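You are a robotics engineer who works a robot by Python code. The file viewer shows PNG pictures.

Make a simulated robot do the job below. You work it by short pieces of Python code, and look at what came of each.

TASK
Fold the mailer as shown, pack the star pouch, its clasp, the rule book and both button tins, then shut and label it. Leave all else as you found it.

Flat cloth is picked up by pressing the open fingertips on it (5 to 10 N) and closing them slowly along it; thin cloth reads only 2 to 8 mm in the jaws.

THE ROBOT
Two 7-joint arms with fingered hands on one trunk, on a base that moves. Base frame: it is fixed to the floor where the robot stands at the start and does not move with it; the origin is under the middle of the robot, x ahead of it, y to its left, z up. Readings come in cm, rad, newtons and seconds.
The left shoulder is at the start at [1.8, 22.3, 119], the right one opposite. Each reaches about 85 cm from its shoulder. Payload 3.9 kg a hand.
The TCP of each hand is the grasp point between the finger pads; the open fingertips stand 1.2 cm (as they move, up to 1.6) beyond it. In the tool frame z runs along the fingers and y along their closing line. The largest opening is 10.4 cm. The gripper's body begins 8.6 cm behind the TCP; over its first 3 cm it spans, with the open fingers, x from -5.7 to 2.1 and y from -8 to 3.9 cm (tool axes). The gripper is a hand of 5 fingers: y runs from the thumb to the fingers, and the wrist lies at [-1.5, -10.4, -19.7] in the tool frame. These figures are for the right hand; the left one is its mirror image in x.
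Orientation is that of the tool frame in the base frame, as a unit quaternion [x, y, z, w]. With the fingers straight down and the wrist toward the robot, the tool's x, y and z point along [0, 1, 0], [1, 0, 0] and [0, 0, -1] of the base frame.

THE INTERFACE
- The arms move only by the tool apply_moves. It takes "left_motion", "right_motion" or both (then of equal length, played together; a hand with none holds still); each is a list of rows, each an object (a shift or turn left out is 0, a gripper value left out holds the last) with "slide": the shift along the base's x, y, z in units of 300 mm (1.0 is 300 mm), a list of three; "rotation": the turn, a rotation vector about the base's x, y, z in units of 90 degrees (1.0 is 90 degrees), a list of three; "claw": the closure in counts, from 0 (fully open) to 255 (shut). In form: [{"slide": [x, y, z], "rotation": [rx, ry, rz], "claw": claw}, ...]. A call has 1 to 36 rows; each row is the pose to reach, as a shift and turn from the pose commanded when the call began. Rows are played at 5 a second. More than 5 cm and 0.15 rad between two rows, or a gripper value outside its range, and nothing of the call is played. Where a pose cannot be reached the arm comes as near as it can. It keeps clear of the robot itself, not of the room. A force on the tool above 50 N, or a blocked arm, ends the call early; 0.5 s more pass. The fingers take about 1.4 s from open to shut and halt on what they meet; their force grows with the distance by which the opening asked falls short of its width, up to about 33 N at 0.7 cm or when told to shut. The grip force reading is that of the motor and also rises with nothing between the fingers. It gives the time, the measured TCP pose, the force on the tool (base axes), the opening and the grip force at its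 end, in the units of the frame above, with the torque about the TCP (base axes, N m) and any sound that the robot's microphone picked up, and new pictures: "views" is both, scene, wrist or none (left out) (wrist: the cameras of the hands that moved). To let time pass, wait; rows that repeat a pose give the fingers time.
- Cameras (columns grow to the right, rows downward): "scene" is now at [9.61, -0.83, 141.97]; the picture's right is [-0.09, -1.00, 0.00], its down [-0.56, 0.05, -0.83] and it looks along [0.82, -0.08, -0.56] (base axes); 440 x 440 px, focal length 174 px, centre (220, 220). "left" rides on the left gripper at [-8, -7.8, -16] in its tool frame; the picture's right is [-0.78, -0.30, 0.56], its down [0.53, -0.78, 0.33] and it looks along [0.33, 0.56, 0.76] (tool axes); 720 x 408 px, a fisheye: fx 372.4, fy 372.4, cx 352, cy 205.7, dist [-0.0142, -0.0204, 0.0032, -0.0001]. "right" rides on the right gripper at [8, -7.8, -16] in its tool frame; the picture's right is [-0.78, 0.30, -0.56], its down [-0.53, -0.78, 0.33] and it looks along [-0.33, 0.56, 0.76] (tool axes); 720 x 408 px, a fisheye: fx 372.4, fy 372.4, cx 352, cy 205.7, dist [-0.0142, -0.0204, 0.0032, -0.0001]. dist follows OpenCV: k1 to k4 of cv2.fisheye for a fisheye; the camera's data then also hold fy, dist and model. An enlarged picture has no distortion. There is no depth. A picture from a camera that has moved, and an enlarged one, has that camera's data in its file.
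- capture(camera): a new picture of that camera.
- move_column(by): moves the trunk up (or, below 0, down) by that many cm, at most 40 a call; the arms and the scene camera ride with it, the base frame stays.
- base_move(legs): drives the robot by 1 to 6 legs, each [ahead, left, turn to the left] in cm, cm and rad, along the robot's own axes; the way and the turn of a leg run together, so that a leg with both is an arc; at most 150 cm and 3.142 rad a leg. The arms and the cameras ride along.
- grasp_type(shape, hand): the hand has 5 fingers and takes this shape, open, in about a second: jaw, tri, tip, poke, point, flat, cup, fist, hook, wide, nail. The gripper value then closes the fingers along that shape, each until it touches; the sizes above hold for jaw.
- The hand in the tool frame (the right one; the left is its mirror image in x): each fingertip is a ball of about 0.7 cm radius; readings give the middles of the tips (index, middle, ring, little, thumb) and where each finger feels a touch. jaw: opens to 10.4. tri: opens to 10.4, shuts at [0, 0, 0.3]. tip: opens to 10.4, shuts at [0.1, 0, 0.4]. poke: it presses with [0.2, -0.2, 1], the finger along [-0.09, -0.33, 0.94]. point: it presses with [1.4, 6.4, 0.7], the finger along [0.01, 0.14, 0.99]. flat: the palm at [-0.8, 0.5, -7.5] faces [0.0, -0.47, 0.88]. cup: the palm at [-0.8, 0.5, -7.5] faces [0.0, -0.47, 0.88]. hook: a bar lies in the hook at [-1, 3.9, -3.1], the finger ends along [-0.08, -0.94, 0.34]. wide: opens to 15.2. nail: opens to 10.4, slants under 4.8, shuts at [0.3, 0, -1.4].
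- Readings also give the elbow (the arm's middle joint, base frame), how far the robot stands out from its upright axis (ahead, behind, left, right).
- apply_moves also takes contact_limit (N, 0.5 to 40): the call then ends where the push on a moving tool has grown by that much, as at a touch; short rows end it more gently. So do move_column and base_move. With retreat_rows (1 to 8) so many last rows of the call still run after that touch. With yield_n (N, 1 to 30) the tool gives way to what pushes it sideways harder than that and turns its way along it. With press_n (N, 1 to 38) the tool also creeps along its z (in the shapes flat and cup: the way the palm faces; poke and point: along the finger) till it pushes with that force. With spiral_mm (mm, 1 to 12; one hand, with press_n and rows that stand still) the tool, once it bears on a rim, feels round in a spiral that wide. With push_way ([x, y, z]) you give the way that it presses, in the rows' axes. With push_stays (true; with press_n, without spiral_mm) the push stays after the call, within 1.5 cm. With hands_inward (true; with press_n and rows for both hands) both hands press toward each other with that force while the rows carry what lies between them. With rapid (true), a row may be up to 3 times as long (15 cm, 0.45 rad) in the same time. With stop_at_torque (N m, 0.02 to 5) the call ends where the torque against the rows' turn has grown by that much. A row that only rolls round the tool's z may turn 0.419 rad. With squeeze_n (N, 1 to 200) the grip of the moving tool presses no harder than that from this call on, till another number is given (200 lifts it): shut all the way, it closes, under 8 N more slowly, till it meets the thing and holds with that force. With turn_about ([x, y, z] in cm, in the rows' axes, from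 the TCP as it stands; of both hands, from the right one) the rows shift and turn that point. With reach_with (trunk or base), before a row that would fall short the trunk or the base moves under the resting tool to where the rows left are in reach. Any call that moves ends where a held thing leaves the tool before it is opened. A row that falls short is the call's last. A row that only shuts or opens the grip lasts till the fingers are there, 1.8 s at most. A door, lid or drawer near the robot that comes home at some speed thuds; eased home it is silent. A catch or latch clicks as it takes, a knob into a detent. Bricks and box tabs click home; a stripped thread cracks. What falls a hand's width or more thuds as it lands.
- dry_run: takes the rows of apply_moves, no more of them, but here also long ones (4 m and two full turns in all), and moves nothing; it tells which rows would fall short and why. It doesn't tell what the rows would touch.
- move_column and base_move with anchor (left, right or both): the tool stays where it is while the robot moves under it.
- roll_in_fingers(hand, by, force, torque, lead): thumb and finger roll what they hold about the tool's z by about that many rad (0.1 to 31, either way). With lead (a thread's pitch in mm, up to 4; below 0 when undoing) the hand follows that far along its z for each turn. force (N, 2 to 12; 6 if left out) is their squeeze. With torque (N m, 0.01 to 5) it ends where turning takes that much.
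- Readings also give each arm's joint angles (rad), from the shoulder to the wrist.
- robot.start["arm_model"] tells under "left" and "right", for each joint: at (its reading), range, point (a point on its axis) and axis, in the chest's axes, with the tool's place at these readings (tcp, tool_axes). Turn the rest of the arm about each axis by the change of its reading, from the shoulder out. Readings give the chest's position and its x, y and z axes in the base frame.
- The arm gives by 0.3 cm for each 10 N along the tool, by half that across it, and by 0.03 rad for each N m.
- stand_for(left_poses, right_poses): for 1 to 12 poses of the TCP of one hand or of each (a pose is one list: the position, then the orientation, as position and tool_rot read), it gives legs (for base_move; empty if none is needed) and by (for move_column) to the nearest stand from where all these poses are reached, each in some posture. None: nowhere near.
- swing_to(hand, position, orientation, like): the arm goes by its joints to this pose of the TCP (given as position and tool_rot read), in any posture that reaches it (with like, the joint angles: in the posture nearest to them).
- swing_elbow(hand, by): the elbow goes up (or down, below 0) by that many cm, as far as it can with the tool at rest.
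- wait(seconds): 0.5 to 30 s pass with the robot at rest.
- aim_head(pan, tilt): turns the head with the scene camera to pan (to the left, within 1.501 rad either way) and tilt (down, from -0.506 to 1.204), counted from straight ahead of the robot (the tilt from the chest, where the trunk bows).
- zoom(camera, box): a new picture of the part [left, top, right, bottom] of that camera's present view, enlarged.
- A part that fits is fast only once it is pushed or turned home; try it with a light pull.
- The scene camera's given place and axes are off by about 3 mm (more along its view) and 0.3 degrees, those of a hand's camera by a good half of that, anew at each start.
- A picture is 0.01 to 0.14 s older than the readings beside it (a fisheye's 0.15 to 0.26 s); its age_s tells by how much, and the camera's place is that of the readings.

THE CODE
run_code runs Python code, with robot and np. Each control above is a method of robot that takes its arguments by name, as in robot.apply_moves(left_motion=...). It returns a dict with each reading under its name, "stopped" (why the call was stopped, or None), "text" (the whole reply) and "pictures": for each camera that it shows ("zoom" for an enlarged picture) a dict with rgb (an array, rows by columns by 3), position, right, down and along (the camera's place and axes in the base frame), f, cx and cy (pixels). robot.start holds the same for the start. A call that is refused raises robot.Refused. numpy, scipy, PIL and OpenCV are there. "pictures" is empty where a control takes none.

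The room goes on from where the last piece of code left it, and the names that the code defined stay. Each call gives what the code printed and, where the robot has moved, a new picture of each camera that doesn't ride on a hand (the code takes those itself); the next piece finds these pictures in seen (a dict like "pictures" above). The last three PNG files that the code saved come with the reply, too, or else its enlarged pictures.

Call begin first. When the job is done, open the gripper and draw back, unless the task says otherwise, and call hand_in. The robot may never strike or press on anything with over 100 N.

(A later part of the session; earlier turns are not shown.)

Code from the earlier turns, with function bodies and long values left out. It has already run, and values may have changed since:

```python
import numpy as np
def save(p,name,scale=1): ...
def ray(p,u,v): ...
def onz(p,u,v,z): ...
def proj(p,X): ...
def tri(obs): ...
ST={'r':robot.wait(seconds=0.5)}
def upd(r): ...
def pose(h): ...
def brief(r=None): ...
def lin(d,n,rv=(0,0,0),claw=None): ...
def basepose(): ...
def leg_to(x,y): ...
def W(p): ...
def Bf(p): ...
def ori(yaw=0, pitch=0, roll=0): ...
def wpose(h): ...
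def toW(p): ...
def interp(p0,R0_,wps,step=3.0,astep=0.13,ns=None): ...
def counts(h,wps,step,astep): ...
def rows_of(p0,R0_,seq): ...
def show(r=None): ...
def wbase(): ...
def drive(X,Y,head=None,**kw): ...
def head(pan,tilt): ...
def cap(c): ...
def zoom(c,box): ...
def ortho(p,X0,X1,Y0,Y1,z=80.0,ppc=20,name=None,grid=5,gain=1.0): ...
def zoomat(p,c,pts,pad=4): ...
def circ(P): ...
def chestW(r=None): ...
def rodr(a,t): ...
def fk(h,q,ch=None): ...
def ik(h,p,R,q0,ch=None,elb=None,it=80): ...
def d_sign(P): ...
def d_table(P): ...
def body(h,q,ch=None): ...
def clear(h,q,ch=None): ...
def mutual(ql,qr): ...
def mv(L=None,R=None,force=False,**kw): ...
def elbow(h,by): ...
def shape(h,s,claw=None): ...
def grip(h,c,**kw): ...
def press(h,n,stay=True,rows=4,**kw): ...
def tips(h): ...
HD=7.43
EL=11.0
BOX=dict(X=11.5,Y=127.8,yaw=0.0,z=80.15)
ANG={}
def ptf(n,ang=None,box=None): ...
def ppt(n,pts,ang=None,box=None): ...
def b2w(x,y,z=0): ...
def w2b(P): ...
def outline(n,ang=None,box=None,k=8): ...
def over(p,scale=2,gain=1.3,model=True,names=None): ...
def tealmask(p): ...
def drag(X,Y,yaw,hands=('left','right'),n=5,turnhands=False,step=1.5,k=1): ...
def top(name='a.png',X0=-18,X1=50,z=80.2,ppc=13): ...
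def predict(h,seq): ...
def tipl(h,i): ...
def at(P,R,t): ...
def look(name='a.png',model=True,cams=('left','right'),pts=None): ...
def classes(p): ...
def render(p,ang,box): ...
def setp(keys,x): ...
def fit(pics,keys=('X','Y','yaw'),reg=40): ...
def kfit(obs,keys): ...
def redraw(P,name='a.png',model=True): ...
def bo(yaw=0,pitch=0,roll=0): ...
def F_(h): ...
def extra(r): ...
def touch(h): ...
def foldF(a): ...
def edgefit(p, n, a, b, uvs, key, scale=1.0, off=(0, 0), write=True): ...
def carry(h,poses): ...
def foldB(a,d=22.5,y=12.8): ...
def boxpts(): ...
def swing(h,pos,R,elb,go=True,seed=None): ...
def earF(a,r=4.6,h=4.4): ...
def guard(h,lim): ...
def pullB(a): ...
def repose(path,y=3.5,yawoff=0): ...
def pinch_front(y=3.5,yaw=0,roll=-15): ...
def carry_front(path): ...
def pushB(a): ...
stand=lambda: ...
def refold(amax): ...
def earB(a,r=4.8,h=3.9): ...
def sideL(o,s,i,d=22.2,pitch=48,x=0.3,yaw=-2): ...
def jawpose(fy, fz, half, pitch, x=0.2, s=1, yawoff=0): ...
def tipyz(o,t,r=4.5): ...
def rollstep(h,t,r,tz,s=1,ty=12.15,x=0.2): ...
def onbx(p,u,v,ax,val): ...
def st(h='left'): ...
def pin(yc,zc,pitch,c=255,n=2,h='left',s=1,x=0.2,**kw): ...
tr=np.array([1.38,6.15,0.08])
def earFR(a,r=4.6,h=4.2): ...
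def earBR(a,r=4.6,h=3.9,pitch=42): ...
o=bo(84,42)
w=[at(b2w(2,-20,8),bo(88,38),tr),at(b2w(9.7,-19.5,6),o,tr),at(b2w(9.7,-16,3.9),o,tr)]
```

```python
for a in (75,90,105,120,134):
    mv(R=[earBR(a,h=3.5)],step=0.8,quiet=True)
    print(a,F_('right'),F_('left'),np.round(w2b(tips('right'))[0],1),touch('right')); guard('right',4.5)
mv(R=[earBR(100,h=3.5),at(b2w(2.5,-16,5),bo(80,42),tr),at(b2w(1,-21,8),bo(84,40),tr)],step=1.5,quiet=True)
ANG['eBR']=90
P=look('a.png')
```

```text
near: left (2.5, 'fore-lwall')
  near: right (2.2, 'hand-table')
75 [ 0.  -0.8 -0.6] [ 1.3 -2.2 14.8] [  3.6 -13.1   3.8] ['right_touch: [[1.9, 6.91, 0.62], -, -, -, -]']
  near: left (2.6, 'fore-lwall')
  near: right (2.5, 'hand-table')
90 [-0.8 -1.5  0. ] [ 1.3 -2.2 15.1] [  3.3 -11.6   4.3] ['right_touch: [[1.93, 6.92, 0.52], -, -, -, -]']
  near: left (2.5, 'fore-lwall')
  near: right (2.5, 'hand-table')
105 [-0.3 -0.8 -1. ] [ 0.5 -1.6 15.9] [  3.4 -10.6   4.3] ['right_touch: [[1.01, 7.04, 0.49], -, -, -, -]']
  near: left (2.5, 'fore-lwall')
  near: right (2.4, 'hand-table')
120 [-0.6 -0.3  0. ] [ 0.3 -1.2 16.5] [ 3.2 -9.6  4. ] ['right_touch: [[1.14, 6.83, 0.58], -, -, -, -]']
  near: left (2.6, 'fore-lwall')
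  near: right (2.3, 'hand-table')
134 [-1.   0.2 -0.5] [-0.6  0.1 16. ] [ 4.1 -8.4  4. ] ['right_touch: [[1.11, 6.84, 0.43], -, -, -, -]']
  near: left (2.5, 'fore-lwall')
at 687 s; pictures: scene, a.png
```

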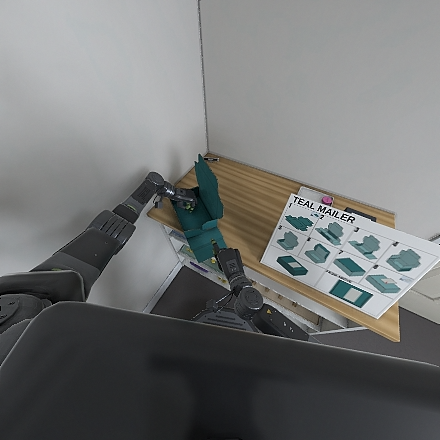

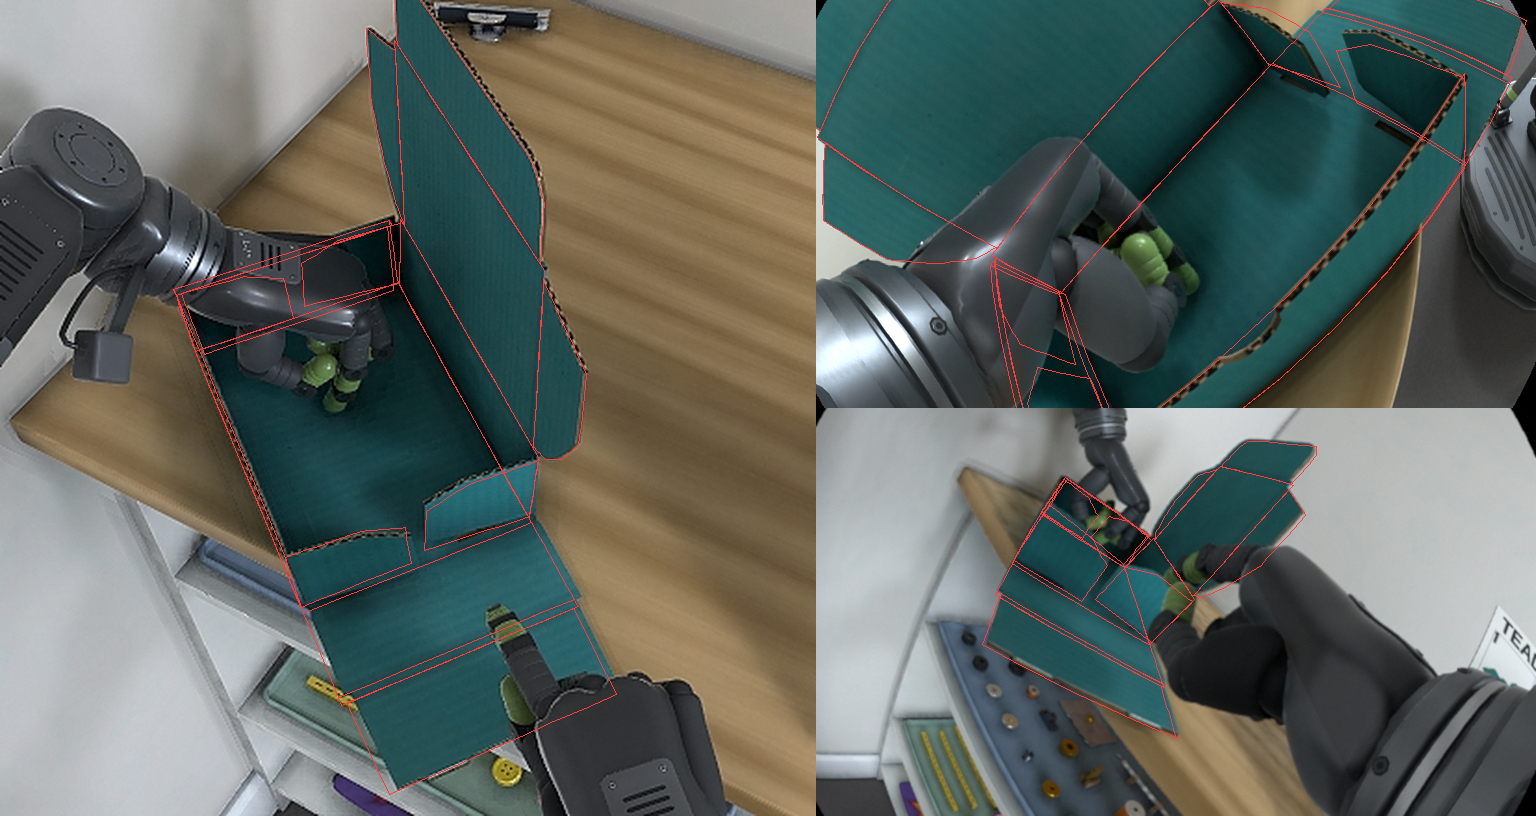

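```python
def sideR(o,s,i,d=22.2,pitch=47,x=-0.6,yaw=86):
    tot=o+s+i; off=0.85+max(0,(36-tot)/36)*1.5
    return at(ppt('iR',[x,-d,-off],{'oR':o,'sR':s,'iR':i}),bo(yaw,pitch),tr)
oR_=bo(86,47)
w=[at(b2w(-0.6,-27,6),oR_,tr),at(b2w(-0.6,-27.5,-2.6),oR_,tr)]
mv(R=w+[at(b2w(-0.6,-22.2,-2.6),oR_,tr),sideR(15,9,9),sideR(75,9,9)],dry=True)
print(b2w(-0.6,-22.2,-2.6))
for a in ((0,0,0),(45,9,9),(90,45,45)): print(np.round(w2b(ppt('iR',[0,-22.2,-0.85],dict(zip(('oR','sR','iR'),a)))),1))
```

```text
pred right (3.2, 'hand-table') err 0.0 elb [-34.  75.  94.] [-0.01  0.07 -0.83  1.63 -1.21 -0.32  1.27]
mutual (18.7, 'Lcam-Rhand')
every row is in reach
right fingertips at the last pose, as now bent (base frame): [[114.3, 50.7, 91.1], [105.1, 51.5, 89.8], [104.0, 50.4, 90.0], [103.3, 49.3, 90.3], [110.6, 52.5, 90.6]]
[-13.61 117.78  77.55]
[  0.  -22.2  -0.8]
[  0.  -18.6   8.2]
[ 0.  -6.6  7.3]
at 687 s; pictures: scene
```

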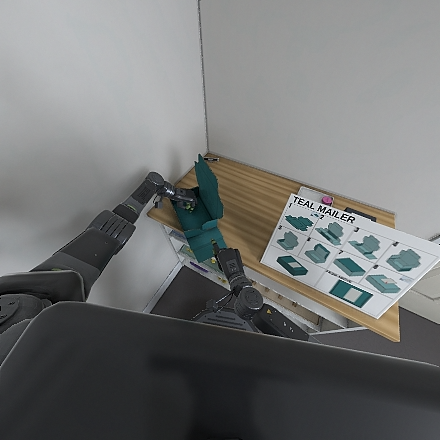

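```python
mv(R=w[:1],step=2,quiet=True)
mv(R=w[1:],step=2,quiet=True,contact_limit=4); assert not ST['r']['stopped']
mv(R=[at(b2w(-0.6,-22.2,-2.6),oR_,tr)],step=1.2,contact_limit=3,quiet=True); print(ST['r']['stopped'],np.round(w2b(tips('right')),1))
for A in (((0,3,3),(5,7,7)),((15,9,9),(25,9,9)),((38,9,9),(50,9,9)),((62,9,9),(75,9,9))):
    mv(R=[sideR(*a) for a in A],step=1.2,quiet=True); print(A[-1],F_('left'),F_('right'),touch('right')); guard('right',5)
ANG.update(oR=75,sR=9,iR=9)
P=look('a.png',pts=boxpts())
```

```text
near: left (2.4, 'fore-lwall')
  near: left (2.6, 'fore-lwall')
  near: left (2.5, 'fore-lwall')
None [[ -0.8 -22.2  -2.3]
 [  0.8 -31.2  -3.5]
 [  2.2 -31.9  -3.3]
 [  3.5 -32.4  -3.1]
 [ -1.6 -26.3  -2.8]]
  near: left (2.5, 'fore-lwall')
(5, 7, 7) [ 1.3 -0.8 15.5] [-0.1 -0.8  0.4] ['right_touch: [[1.37, 6.62, -2.2], -, -, -, -]']
  near: left (2.4, 'fore-lwall')
(25, 9, 9) [ 0.2 -0.2 16.3] [-0.5 -0.8 -0.4] ['right_touch: [[1.11, 6.96, -0.32], -, -, -, -]']
  near: left (2.4, 'fore-lwall')
(50, 9, 9) [-0.3  1.4 16.8] [-0.6 -0.6 -0.4] ['right_touch: [[1.06, 6.92, 0.52], -, -, -, -]']
  near: left (2.6, 'fore-lwall')
(75, 9, 9) [ 0.5 -1.7 16.4] [-1.3 -0.8 -0.3] ['right_touch: [[1.35, 6.84, 0.51], -, -, -, -]']
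at 701 s; pictures: scene, a.png
```

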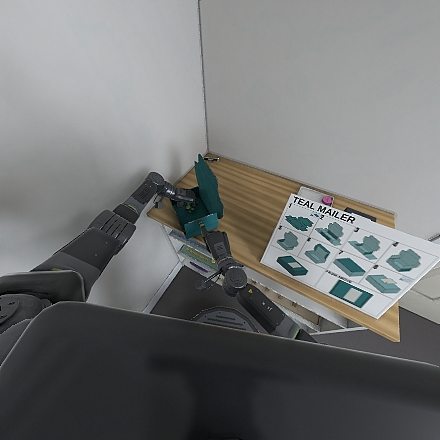

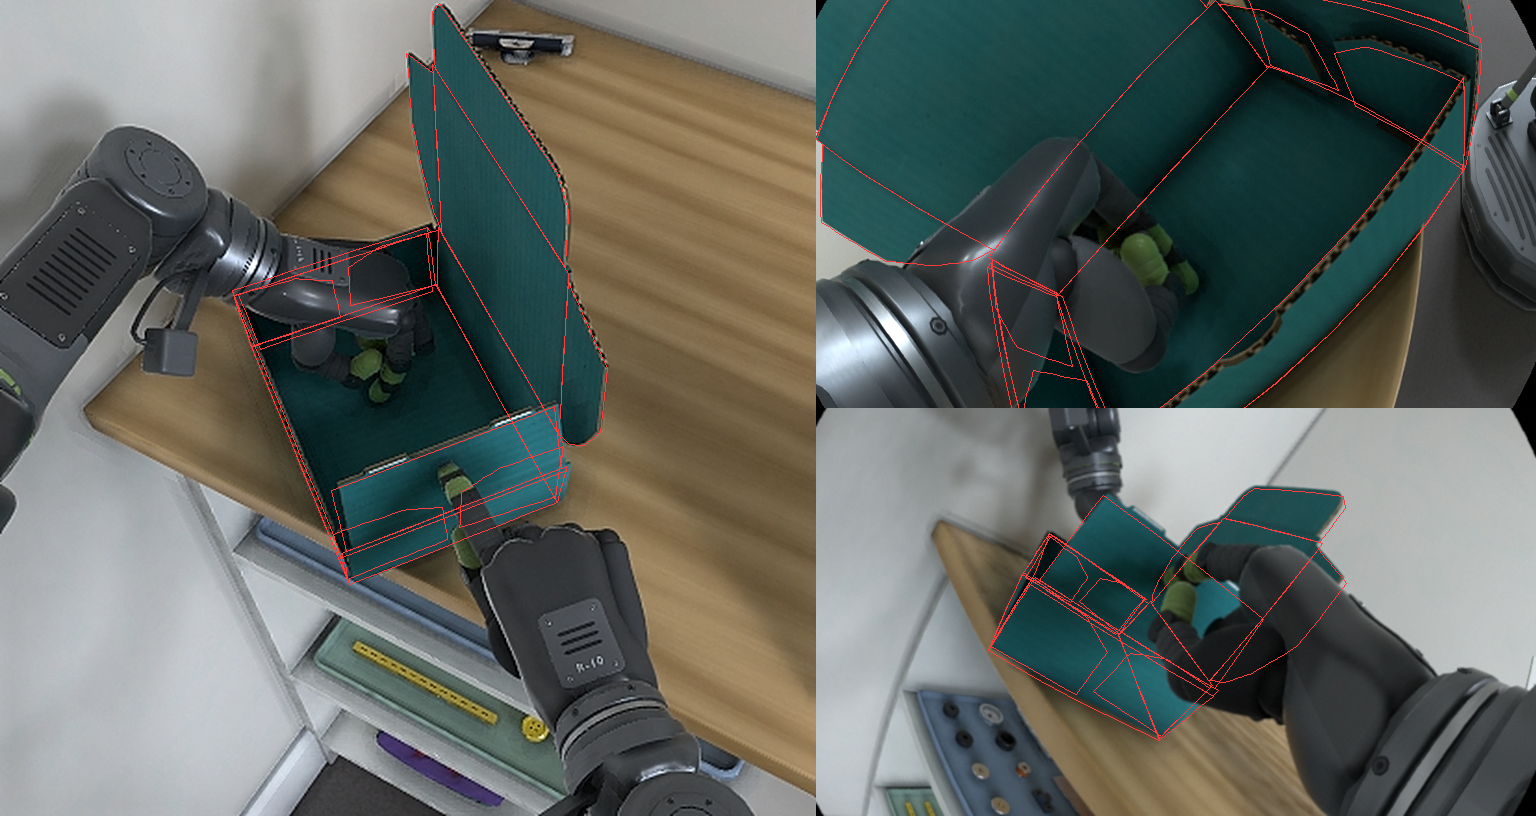

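```python
for a,pt in (((86,10,10),44),((90,18,18),38),((91,28,28),30),((91,37,37),22),((91,45,45),15)):
    mv(R=[sideR(*a,pitch=pt,x=0,yaw=88)],step=0.9,astep=0.08,quiet=True); print(a,F_('left'),F_('right'),touch('right')); guard('right',7)
ANG.update(oR=91,sR=45,iR=45)
show(); print(ST['r']['right_joint angles'])
P=look('a.png',pts=boxpts())
```

```text
near: left (2.6, 'fore-lwall')
(86, 10, 10) [ 0.1 -1.4 16.3] [-1.4  0.2 -0.4] ['right_touch: [[0.96, 7.1, 0.53], -, -, -, -]']
  near: left (2.5, 'fore-lwall')
(90, 18, 18) [-0.6  0.4 16. ] [-1.6 -1.2  0.8] ['right_touch: [[1.56, 6.92, 0.54], -, -, -, -]']
  near: left (2.5, 'fore-lwall')
(91, 28, 28) [ 0.9  0.5 15.7] [-0.5 -1.5  1.7] ['right_touch: [[1.46, 6.48, 0.49], -, -, -, -]']
  near: left (2.5, 'fore-lwall')
(91, 37, 37) [ 0.4 -0.1 16.7] [-0.9 -2.8  1.8] ['right_touch: [[1.31, 6.16, 0.56], -, -, -, -]']
  near: left (2.6, 'fore-lwall')
(91, 45, 45) [-0.2 -0.8 17. ] [-1.4 -0.3  1.4] ['right_touch: [[1.37, 6.26, 0.51], -, -, -, -]']
L [  1.28 137.14  81.02] ypr [-53.   8.   0.] F [-0.2 -0.8 17. ] gap 0.0 g 0.0 elb [-31. 136. 109.]
R [ -6.42 124.74  85.88] ypr [52. 15.  0.] F [-1.4 -0.3  1.4] gap 0.0 g 0.0 elb [-17.  82. 101.]
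[0.593, 0.079, -1.171, 1.518, -0.003, -0.956, 0.766]
at 705 s; pictures: scene, a.png
```

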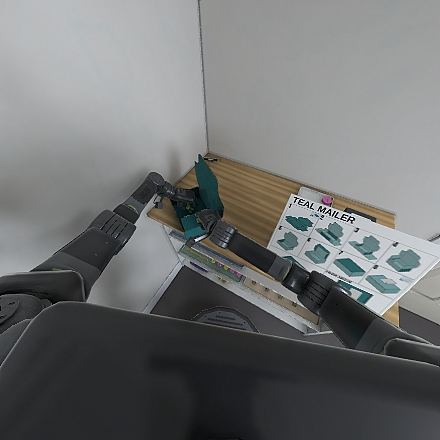

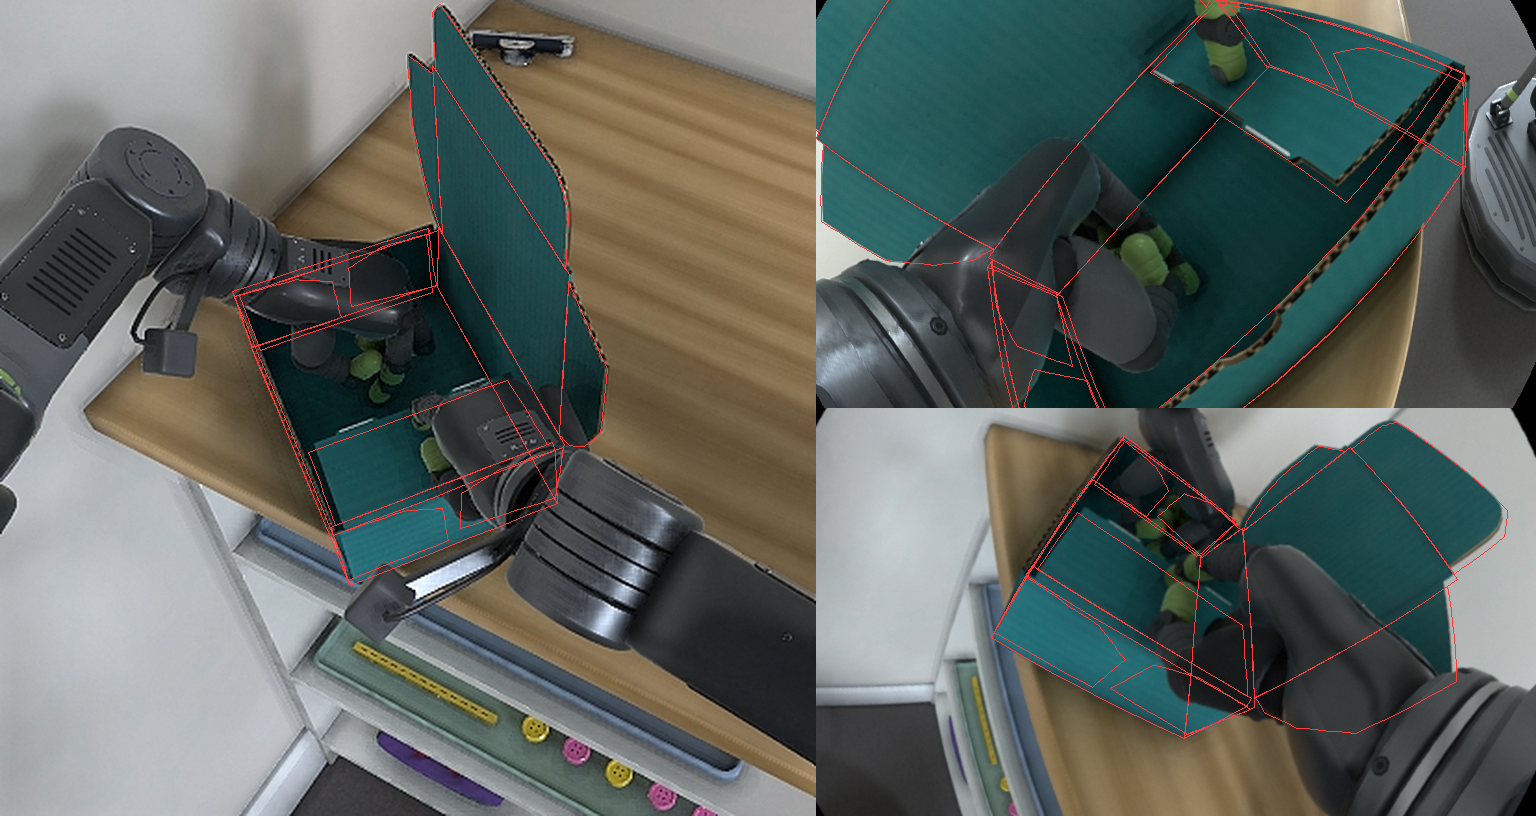

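```python
mv(R=[sideR(91,30,30,pitch=22,x=0,yaw=88),sideR(85,18,18,pitch=28,x=0,yaw=88),at(b2w(0,-17,12.5),bo(88,30),tr),at(b2w(0,-20,13),bo(88,30),tr)],step=1.5,quiet=True)
shape('right','jaw')
w=jawpose(18,12.5,4.7,30,s=-1)
mv(R=[w],step=1.5)
print(np.round(w2b(tips('right')),1))
P=look('a.png',pts=boxpts()); fit([P['scene'],P['right']],('oR','sR','iR')); redraw(P)
```

```text
near: left (2.6, 'fore-lwall')
L [  1.29 137.13  81.02] ypr [-53.   8.   0.] F [-0.2 -0.3 15.9] gap 0.0 g 0.0 elb [-32. 136. 108.]
R [-13.08 117.2   90.5 ] ypr [54. 30. -0.] F [-0.6 -0.5  0.5] gap 7.89 g 0.0 elb [-22.  71.  97.]
  near: left (2.6, 'fore-lwall')
[[ -0.4 -18.2  12.3]
 [  1.2 -18.1  12.4]
 [  3.  -18.3  12.7]
 [  4.5 -18.9  14.1]
 [  0.2 -25.8   7.9]]
fit {'oR': 68.7, 'sR': 30.2, 'iR': -15.8} 778
at 710 s; pictures: scene, a.png
```

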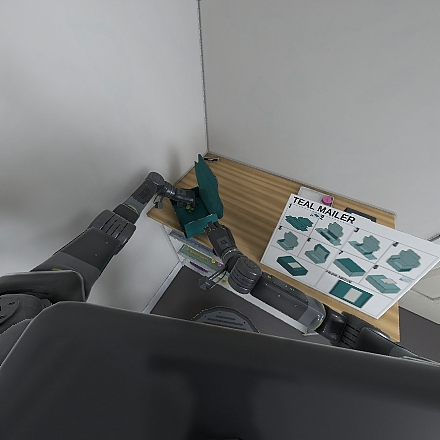

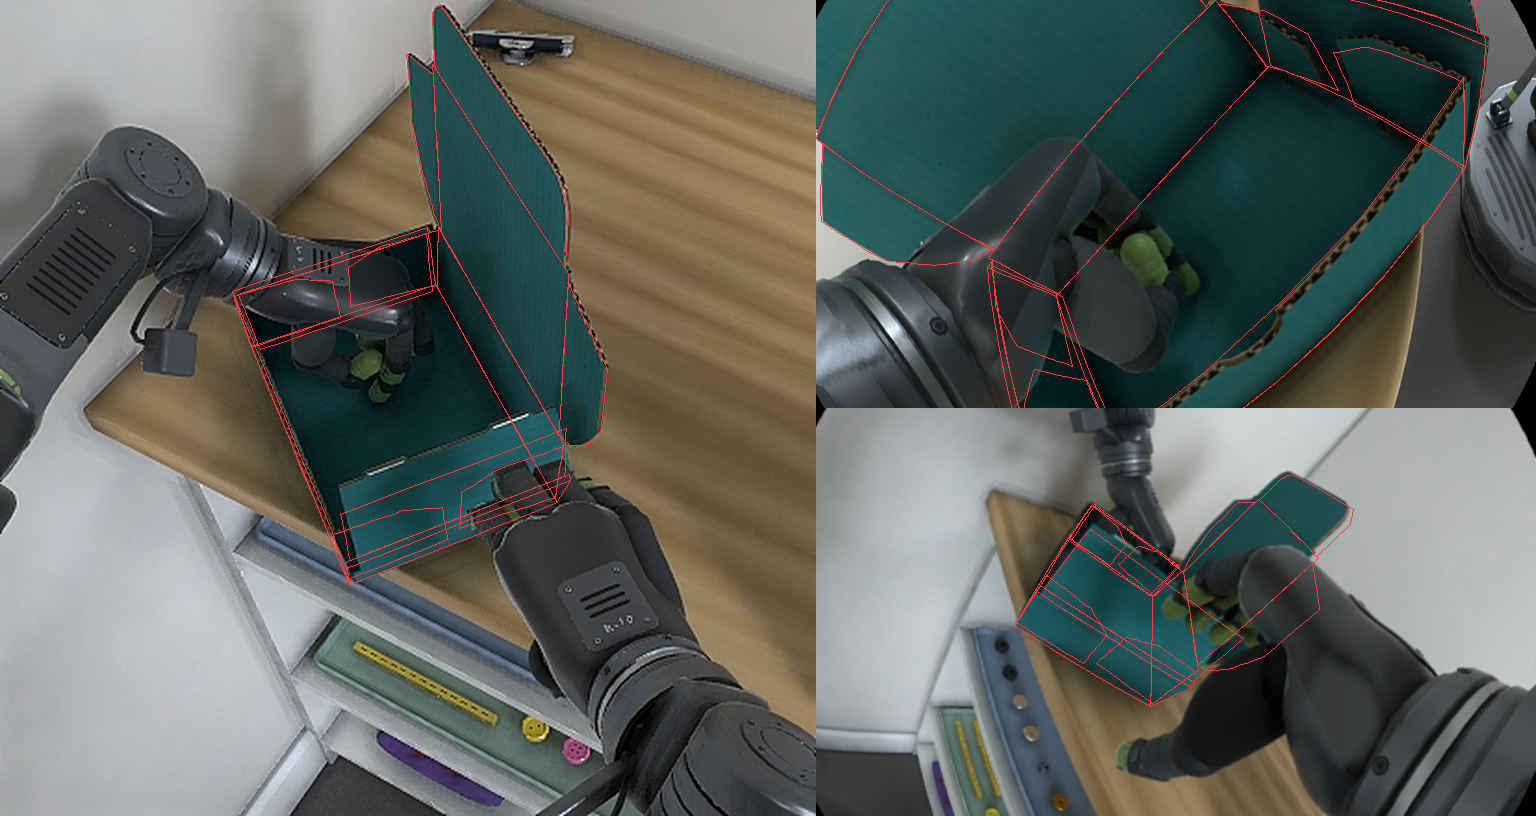

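```python
seq=[((15,11),4.7,30),(tipyz(72,44),4.7,30),(tipyz(84,50),4.7,30),(tipyz(91,62),4.7,30),(tipyz(91,76),4.4,30),(tipyz(91,90),4.0,28)]
for (fy,fz),half,pt in seq:
    w=jawpose(fy,fz,half,pt,s=-1,x=-0.3)
    mv(R=[w],step=1.0,astep=0.08,quiet=True,squeeze_n=25); print(np.round([fy,fz],1),F_('left'),F_('right'),touch('right'),'thumb',np.round(w2b(tips('right')[4]),1)); guard('right',9)
for t,r_,tz in ((104,4.4,3.6),(118,4.3,3.5),(132,4.2,3.4)):
    rollstep('right',t,r_,tz,s=-1,x=-0.3)
ANG.update(oR=90,sR=66,iR=66)
P=look('a.png',pts=boxpts())
```

```text
near: left (2.6, 'fore-lwall')
[15 11] [ 0.6 -1.2 15.8] [0.5 0.  0.1] [] thumb [ -0.3 -23.3   6.3]
  near: left (2.5, 'fore-lwall')
[11.9 10.7] [ 1.4 -0.4 16.4] [-0.  -0.6 -0.3] [] thumb [ -0.4 -20.    6. ]
  near: left (2.5, 'fore-lwall')
[ 9.2 10.4] [-0.1 -1.4 15.5] [0.4 0.5 0. ] ['right_touch: [-, [-0.72, 4.62, 1.14], -, -, -]'] thumb [ -0.3 -17.4   5.6]
  near: left (2.5, 'fore-lwall')
[7.3 9.3] [ 0.6 -0.9 15.8] [-0.1 -0.2  0.9] ['right_touch: [-, [-0.89, 4.76, 1.19], -, -, -]'] thumb [ -0.6 -15.7   4.6]
  near: left (2.5, 'fore-lwall')
[6.7 8.3] [-0.1 -0.8 17.1] [ 0.  -0.9  0.7] ['right_touch: [-, [-1.07, 4.36, 1.22], -, -, -]'] thumb [ -0.3 -14.2   4. ]
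  near: left (2.5, 'fore-lwall')
[6.3 7.2] [ 0.1 -1.5 17.1] [0.1 0.2 2.4] ['right_touch: [[0.62, 3.46, 0.96], [-0.97, 3.85, 1.22], -, -, -]'] thumb [ -0.3 -12.5   4.1]
  near: left (2.5, 'fore-lwall')
104 [ 6.4  6.1  3.1 23.9] [-0.6 -1.7 17.6] [ 0.2 -0.1  1. ] gap 5.11 g 4.3 idx [-0.9 -6.3  6.4] mid [ 0.7 -6.1  6.3] thumb [ -0.4 -12.1   3.8] ['right_touch: [[0.56, 2.94, 0.85], [-1.21, 3.34, 1.19], -, -, -]']
  near: left (2.5, 'fore-lwall')
118 [ 6.6  5.1  2.9 15.8] [ 0.7 -0.8 17.6] [-1.7 -0.5  2.7] gap 4.14 g 5.0 idx [-0.9 -7.   5.2] mid [ 0.8 -6.7  5.3] thumb [ -0.4 -12.    3.9] ['right_touch: [[0.54, 2.29, 0.76], [-1.27, 2.79, 1.17], [-2.89, 2.21, 0.68], -, [0.07, -1.98, 0.39]]']
  near: left (2.6, 'fore-lwall')
132 [7.1 4.1 2.5 7.8] [-0.8  1.4 17.2] [-1.3 -2.4  5.6] gap 3.78 g 5.5 idx [-0.9 -7.1  4.1] mid [ 0.9 -6.9  4.1] thumb [ -0.2 -12.    3.6] ['right_touch: [[0.62, 2.09, 0.71], [-1.38, 2.43, 1.11], [-2.79, 1.84, 0.54], -, [0.04, -1.86, 0.29]]']
at 720 s; pictures: scene, a.png
```

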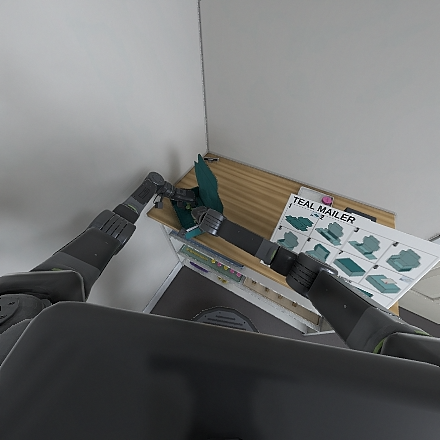

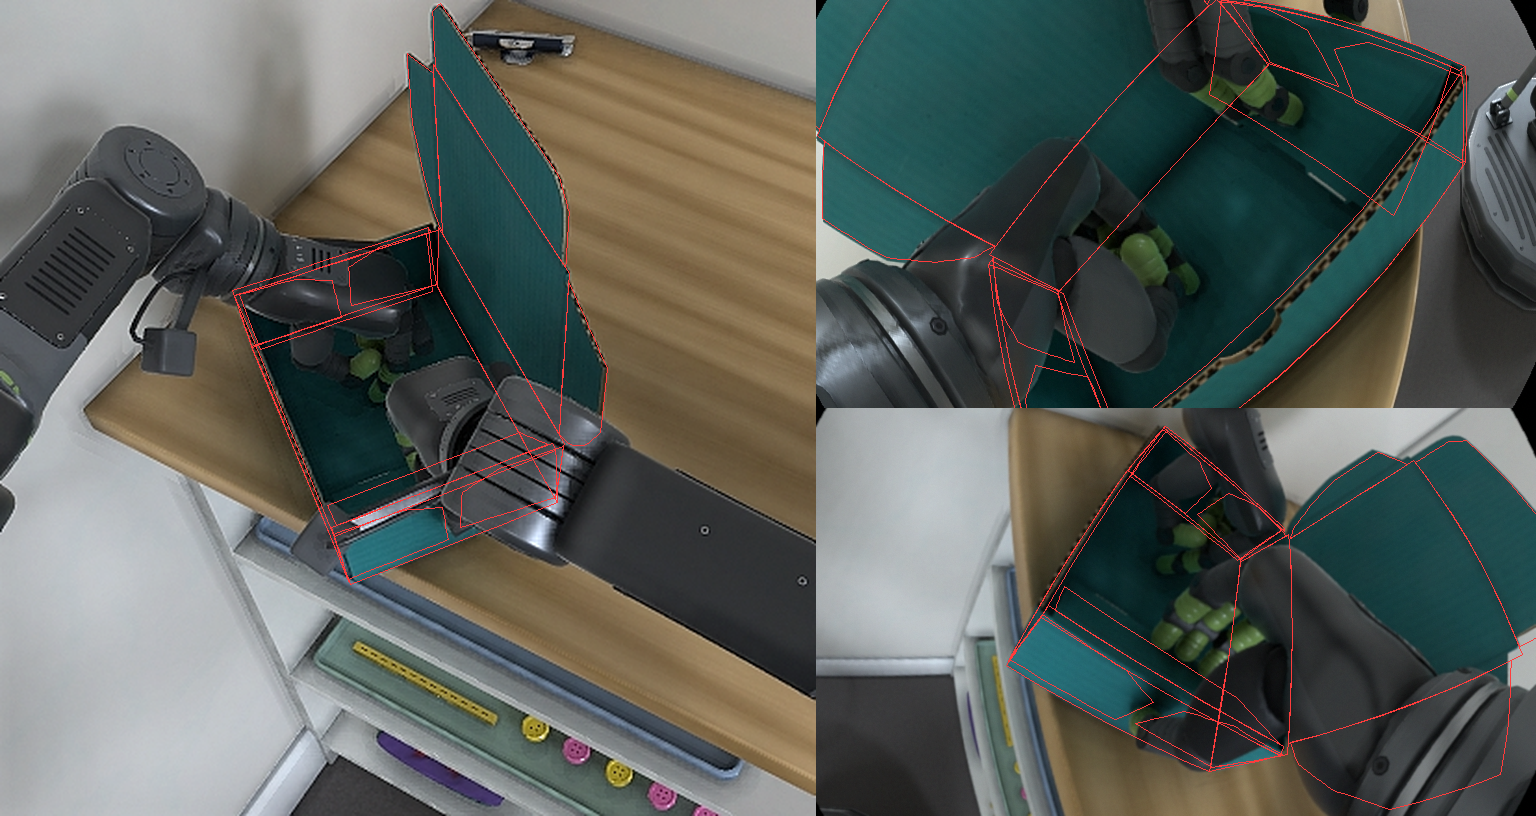

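```python
for t,r_,tz in ((145,4.1,3.2),(157,4.1,2.7)):
    rollstep('right',t,r_,tz,s=-1,x=-0.3)
show(); print(ST['r']['right_joint angles'])
for yc,zc,pt in ((10.4,2.8,-6),(10.1,1.8,-16)):
    w=at(b2w(-0.3,-yc,zc),ori(BOX['yaw']+90,pt),np.array([0,0,0.38])); mv(R=[w],dry=True)
```

```text
near: left (2.6, 'fore-lwall')
145 [7.7 3.3 2.2 1.9] [-0.1  0.1 17.3] [-1.2 -1.4  5.8] gap 3.09 g 7.7 idx [-0.8 -7.7  3.4] mid [ 0.9 -7.5  3.4] thumb [ -0.2 -12.    3.3] ['right_touch: [[0.67, 1.78, 0.69], [-1.09, 1.71, 0.74], [-2.74, 1.64, 0.38], -, [-0.06, -1.42, 0.37]]']
  near: left (2.6, 'fore-lwall')
157 [8.4 2.7 1.9 0.3] [ 0.6  1.  16.8] [-3.2 -6.3  8.4] gap 2.57 g 16.0 idx [-1.  -8.6  2.8] mid [ 0.8 -8.6  2.8] thumb [ -0.3 -11.8   3.1] ['right_touch: [[0.64, 1.32, 0.54], [-1.07, 1.24, 0.55], -, -, [-0.03, -0.96, 0.11]]']
L [  1.32 137.33  81.06] ypr [-53.   8.   0.] F [ 0.6  1.  16.8] gap 0.0 g 0.2 elb [-31. 136. 108.]
R [ -6.46 127.22  83.29] ypr [54. -0.  0.] F [-3.2 -6.3  8.4] gap 2.57 g 16.0 elb [-13.  88. 106.]
[0.845, -0.059, -1.349, 1.199, 0.394, -1.002, 0.731]
pred right (7.8, 'hand-table') err 0.0 elb [-14.  90. 107.] [ 0.89 -0.12 -1.34  1.09  0.52 -1.05  0.65]
mutual (4.8, 'Lhand-Rhand')
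every row is in reach
right fingertips at the last pose, as now bent (base frame): [[119.3, 49.8, 82.5], [118.9, 48.1, 82.5], [118.5, 46.5, 82.9], [118.2, 45.0, 84.0], [116.0, 50.0, 83.1]]
pred right (6.5, 'hand-table') err 0.0 elb [-15.  94. 110.] [ 0.95 -0.26 -1.31  0.8   0.69 -1.1   0.48]
mutual (2.8, 'Lhand-Rhand')
every row is in reach
right fingertips at the last pose, as now bent (base frame): [[119.5, 49.7, 81.3], [119.1, 48.0, 81.2], [118.8, 46.5, 81.6], [118.7, 44.8, 82.7], [116.4, 49.9, 82.3]]
at 722 s; pictures: scene
```

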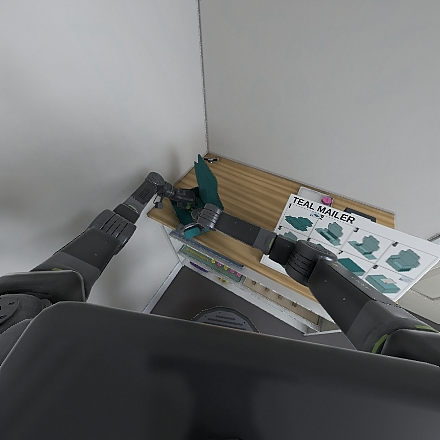

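```python
kw=dict(h='right',s=-1,x=-0.3)
pin(10.3,2.7,-6,squeeze_n=6,n=3,**kw); guard('right',14)
pin(10.2,2.2,-12,**kw); guard('right',14)
pin(10.1,1.8,-16,**kw); guard('right',14)
Z1=zoom('left',[330,0,720,220]);over(Z1,1.5,2.0,False).save('a.png')
```

```text
near: left (2.6, 'fore-lwall')
[ 0.5 -0.4 16.8] [-2.5 -3.6  5.6] gap 2.34 g 6.0 [[-1.1, -8.4, 2.4], [0.6, -8.4, 2.5], [-0.6, -11.9, 2.9]]
  near: left (2.5, 'fore-lwall')
[ 0.8 -2.  16.2] [-1.7 -0.   8.7] gap 2.42 g 5.8 [[-0.8, -8.3, 1.9], [0.9, -8.1, 1.9], [-0.3, -12.0, 2.8]]
  near: left (2.5, 'fore-lwall')
[ 1.1 -1.7 16.5] [-1.3  0.9 12.4] gap 2.58 g 5.8 [[-1.0, -8.2, 1.5], [0.7, -8.1, 1.6], [-0.4, -12.1, 2.7]]
at 725 s; pictures: scene, a.png
```

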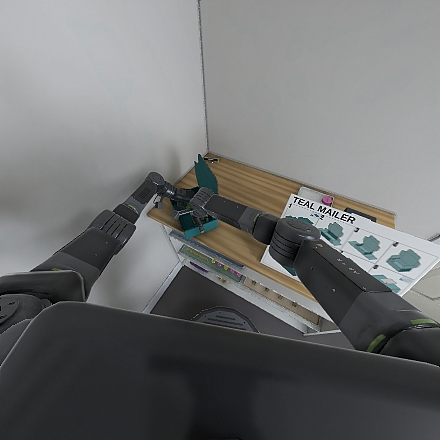

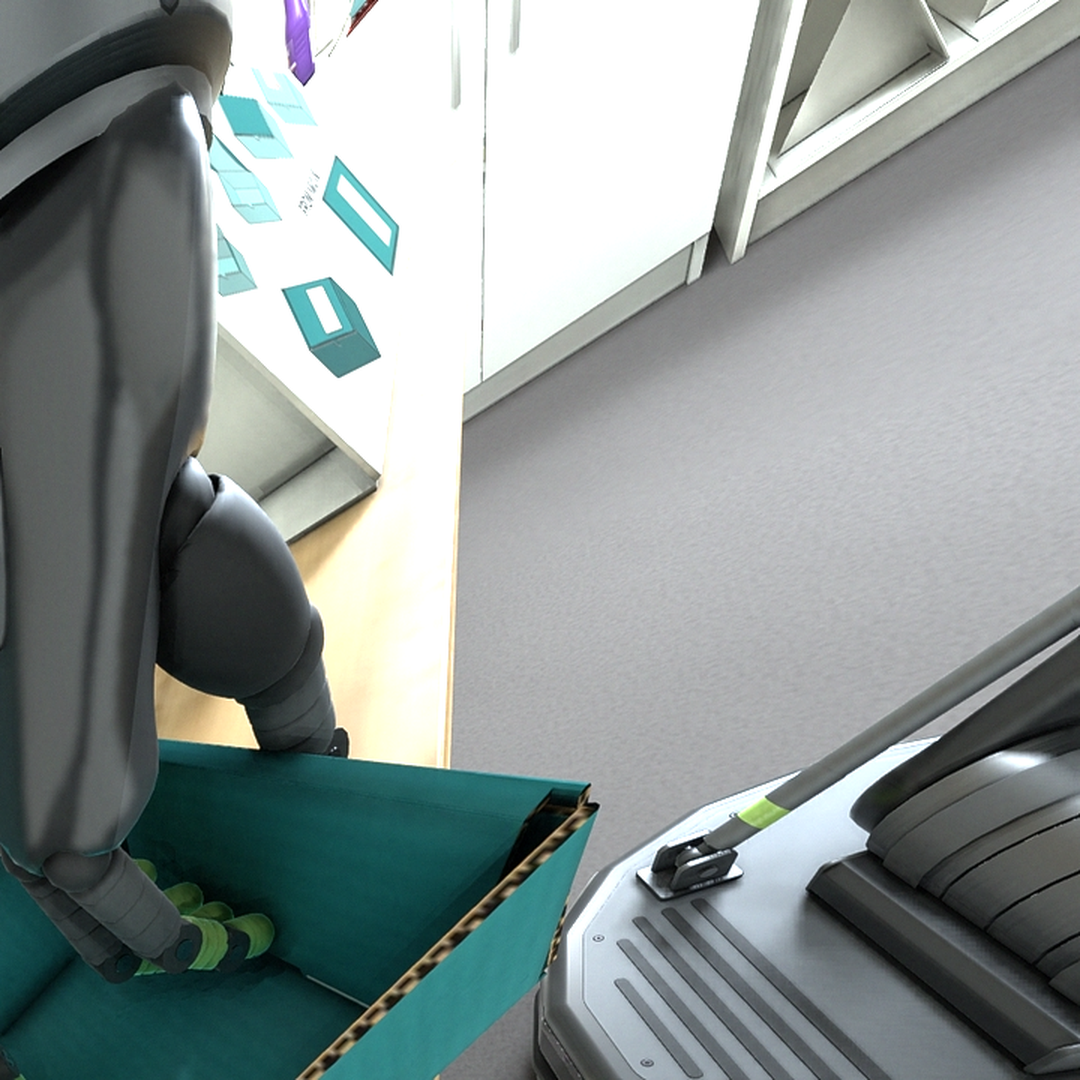

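```python
r=pin(10.25,2.2,-15,squeeze_n=200,n=3,**kw); print([l for l in r['text'].split('\n') if 'sound' in l or 'click' in l])
Z1=zoom('left',[330,0,720,220]);over(Z1,1.5,2.0,False).save('a.png')
```

```text
near: left (2.5, 'fore-lwall')
[ 2.3  2.8 15.5] [-6.8 -8.8  7.8] gap 1.57 g 33.3 [[-0.6, -9.6, 1.9], [0.9, -9.6, 1.9], [-0.2, -11.4, 2.5]]
[]
at 726 s; pictures: scene, a.png
```

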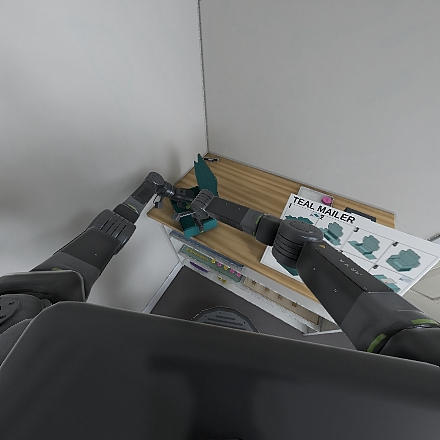

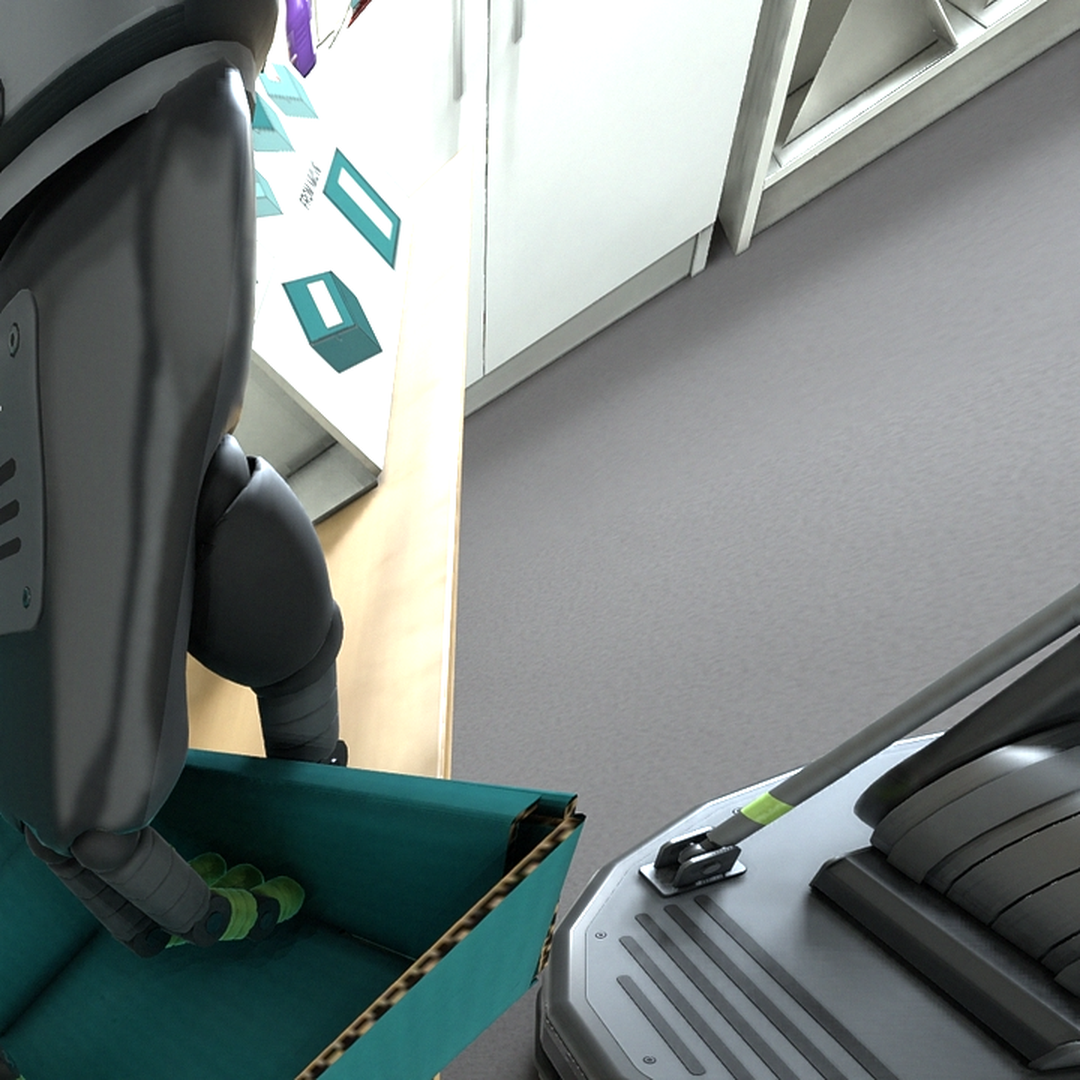

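```python
def snd(r): 
    print({k:v for k,v in r.items() if 'sound' in k or 'heard' in k or 'micro' in k})
for a in ((10.5,2.3,-11),(10.7,2.4,-6)):
    r=pin(*a,**kw); snd(r)
print(r['text'])
Z1=zoom('left',[330,0,720,220]);over(Z1,1.5,2.0,False).save('a.png')
```

```text
near: left (2.5, 'fore-lwall')
[ 1.8  2.4 15.6] [-6.4 -8.4  0.8] gap 1.45 g 33.2 [[-0.5, -9.7, 1.8], [0.9, -9.6, 1.9], [-0.2, -11.4, 2.4]]
{}
  near: left (2.4, 'fore-lwall')
[ 3.   3.  15.4] [-3.7 -5.  -0.4] gap 1.31 g 33.5 [[-1.0, -9.5, 2.2], [0.9, -9.4, 2.2], [-0.4, -11.2, 2.6]]
{}
time_s: 728.2
left_position: [129.53, 45.66, 81.06]
left_tool_rot: [0.956, -0.283, -0.02, 0.07]
left_contact_force: [3.9, -1.8, 15.4]
left_still pressing with: 16
left_wrist_torque: [0.14, -0.03, 0.0]
left_finger_gap: 0.0
left_gripper_force: 0.1
left_shape: poke
left_fingertips: [[-0.33, -0.87, -0.22], [0.92, -0.46, -4.67], [2.47, -0.69, -5.48], [3.66, -0.93, -6.21], [-0.52, -0.36, -4.1]]
left_touch: [[-0.67, -0.9, 0.6], -, -, -, -]
left_joint angles: [0.859, 0.386, -0.6, 0.565, 1.536, -1.208, -1.581]
left_elbow: [117.46, 76.27, 108.42]
right_position: [117.14, 49.55, 82.63]
right_tool_rot: [0.797, 0.602, -0.031, -0.043]
right_contact_force: [-6.0, 1.8, -0.4]
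right_wrist_torque: [-0.01, 0.01, 0.04]
right_finger_gap: 1.31
right_gripper_force: 33.5
right_shape: jaw
right_fingertips: [[0.78, 1.07, 0.21], [-1.09, 1.13, 0.2], [-2.7, 1.18, -0.08], [-4.27, 1.48, -1.18], [0.13, -0.69, 0.0]]
right_touch: [[0.85, 0.75, 0.3], [-1.15, 0.65, 0.17], [-2.67, 0.68, -0.02], -, [0.18, -0.28, 0.03]]
right_joint angles: [0.983, -0.087, -1.513, 1.115, 0.62, -0.995, 0.777]
right_elbow: [80.45, 41.52, 109.11]
right joints allow a turn about the tool's z of: [0.698, -1.047]
trunk travel left (down, up): [-38.6, 0.6]
robot x, y, heading: [75.16, 74.4, -0.869]
stands out: [63.0, 30.5, 42.2, 28.1]
chest position: [73.61, 76.53, 127.14]
chest axes: [[0.6443, -0.7647, -0.0011], [0.7647, 0.6443, -0.0008], [0.0013, -0.0003, 1.0]]
head pan, tilt: [0.15, 0.948]
stops so far: 2
at 728 s; pictures: scene, a.png
```

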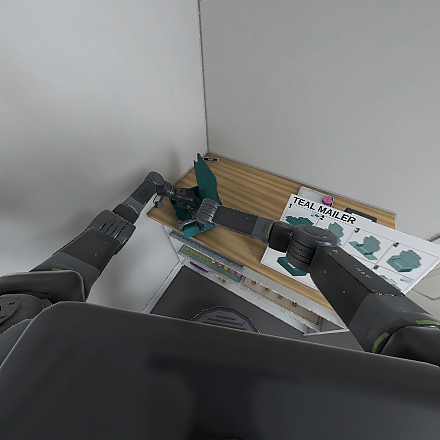

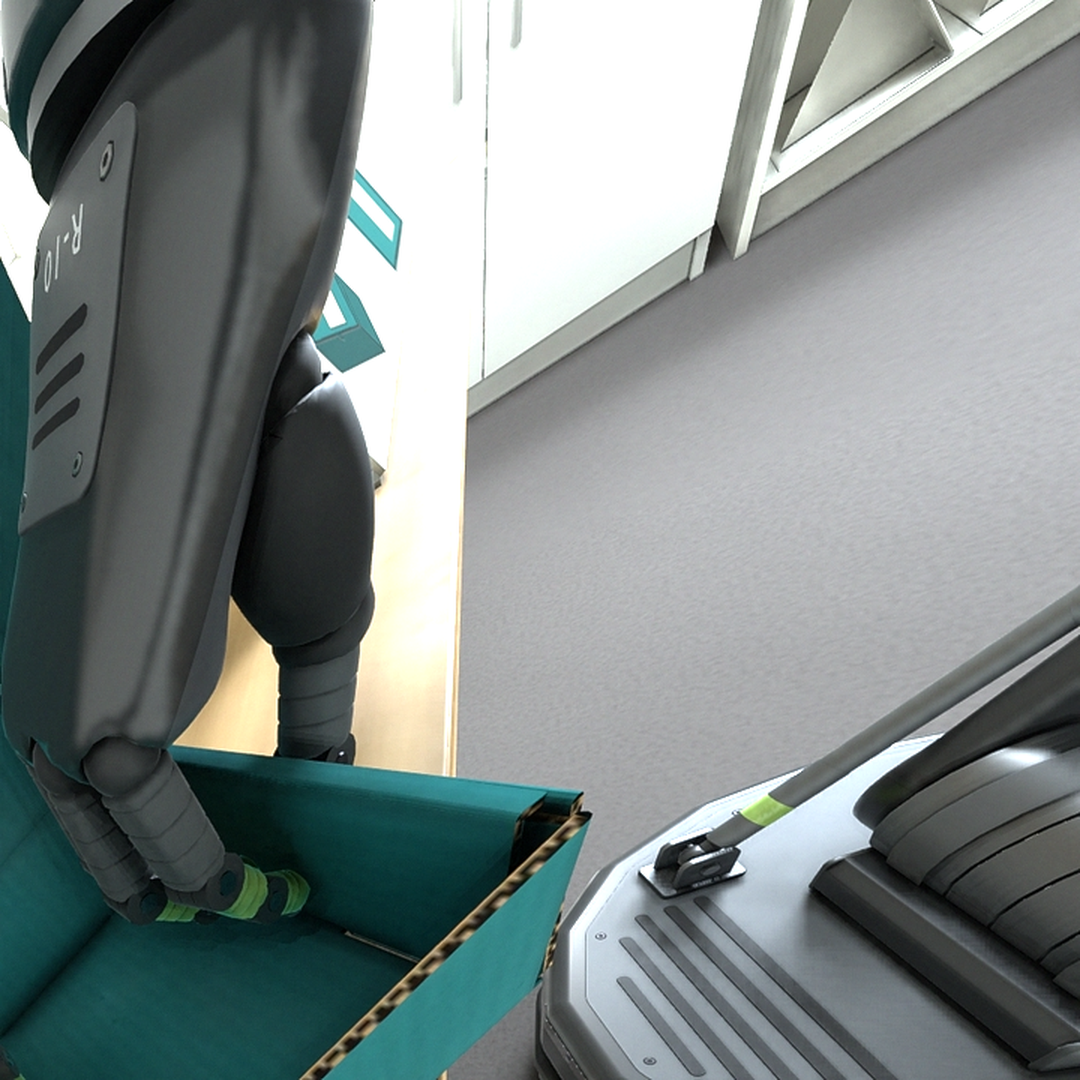

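```python
for a in ((11.05,2.2,-8),(11.3,2.0,-10)):
    r=pin(*a,**kw); print([l for l in r['text'].split('\n') if 'click' in l])
Z1=zoom('left',[420,100,620,230]);over(Z1,1.5,2.5,False).save('a.png')
```

```text
near: left (2.4, 'fore-lwall')
[ 0.7  0.7 16.5] [-2.  -1.7 -0.5] gap 1.37 g 32.8 [[-0.8, -9.5, 2.5], [0.6, -9.6, 2.5], [-0.4, -11.4, 2.9]]
[]
  near: left (2.3, 'fore-lwall')
[-2.4 -2.1 15.5] [ 1.3  5.2 -1.6] gap 1.0 g 32.8 [[-0.6, -9.8, 2.1], [0.6, -9.7, 2.2], [-0.5, -11.6, 2.6]]
[]
at 730 s; pictures: scene, a.png
```

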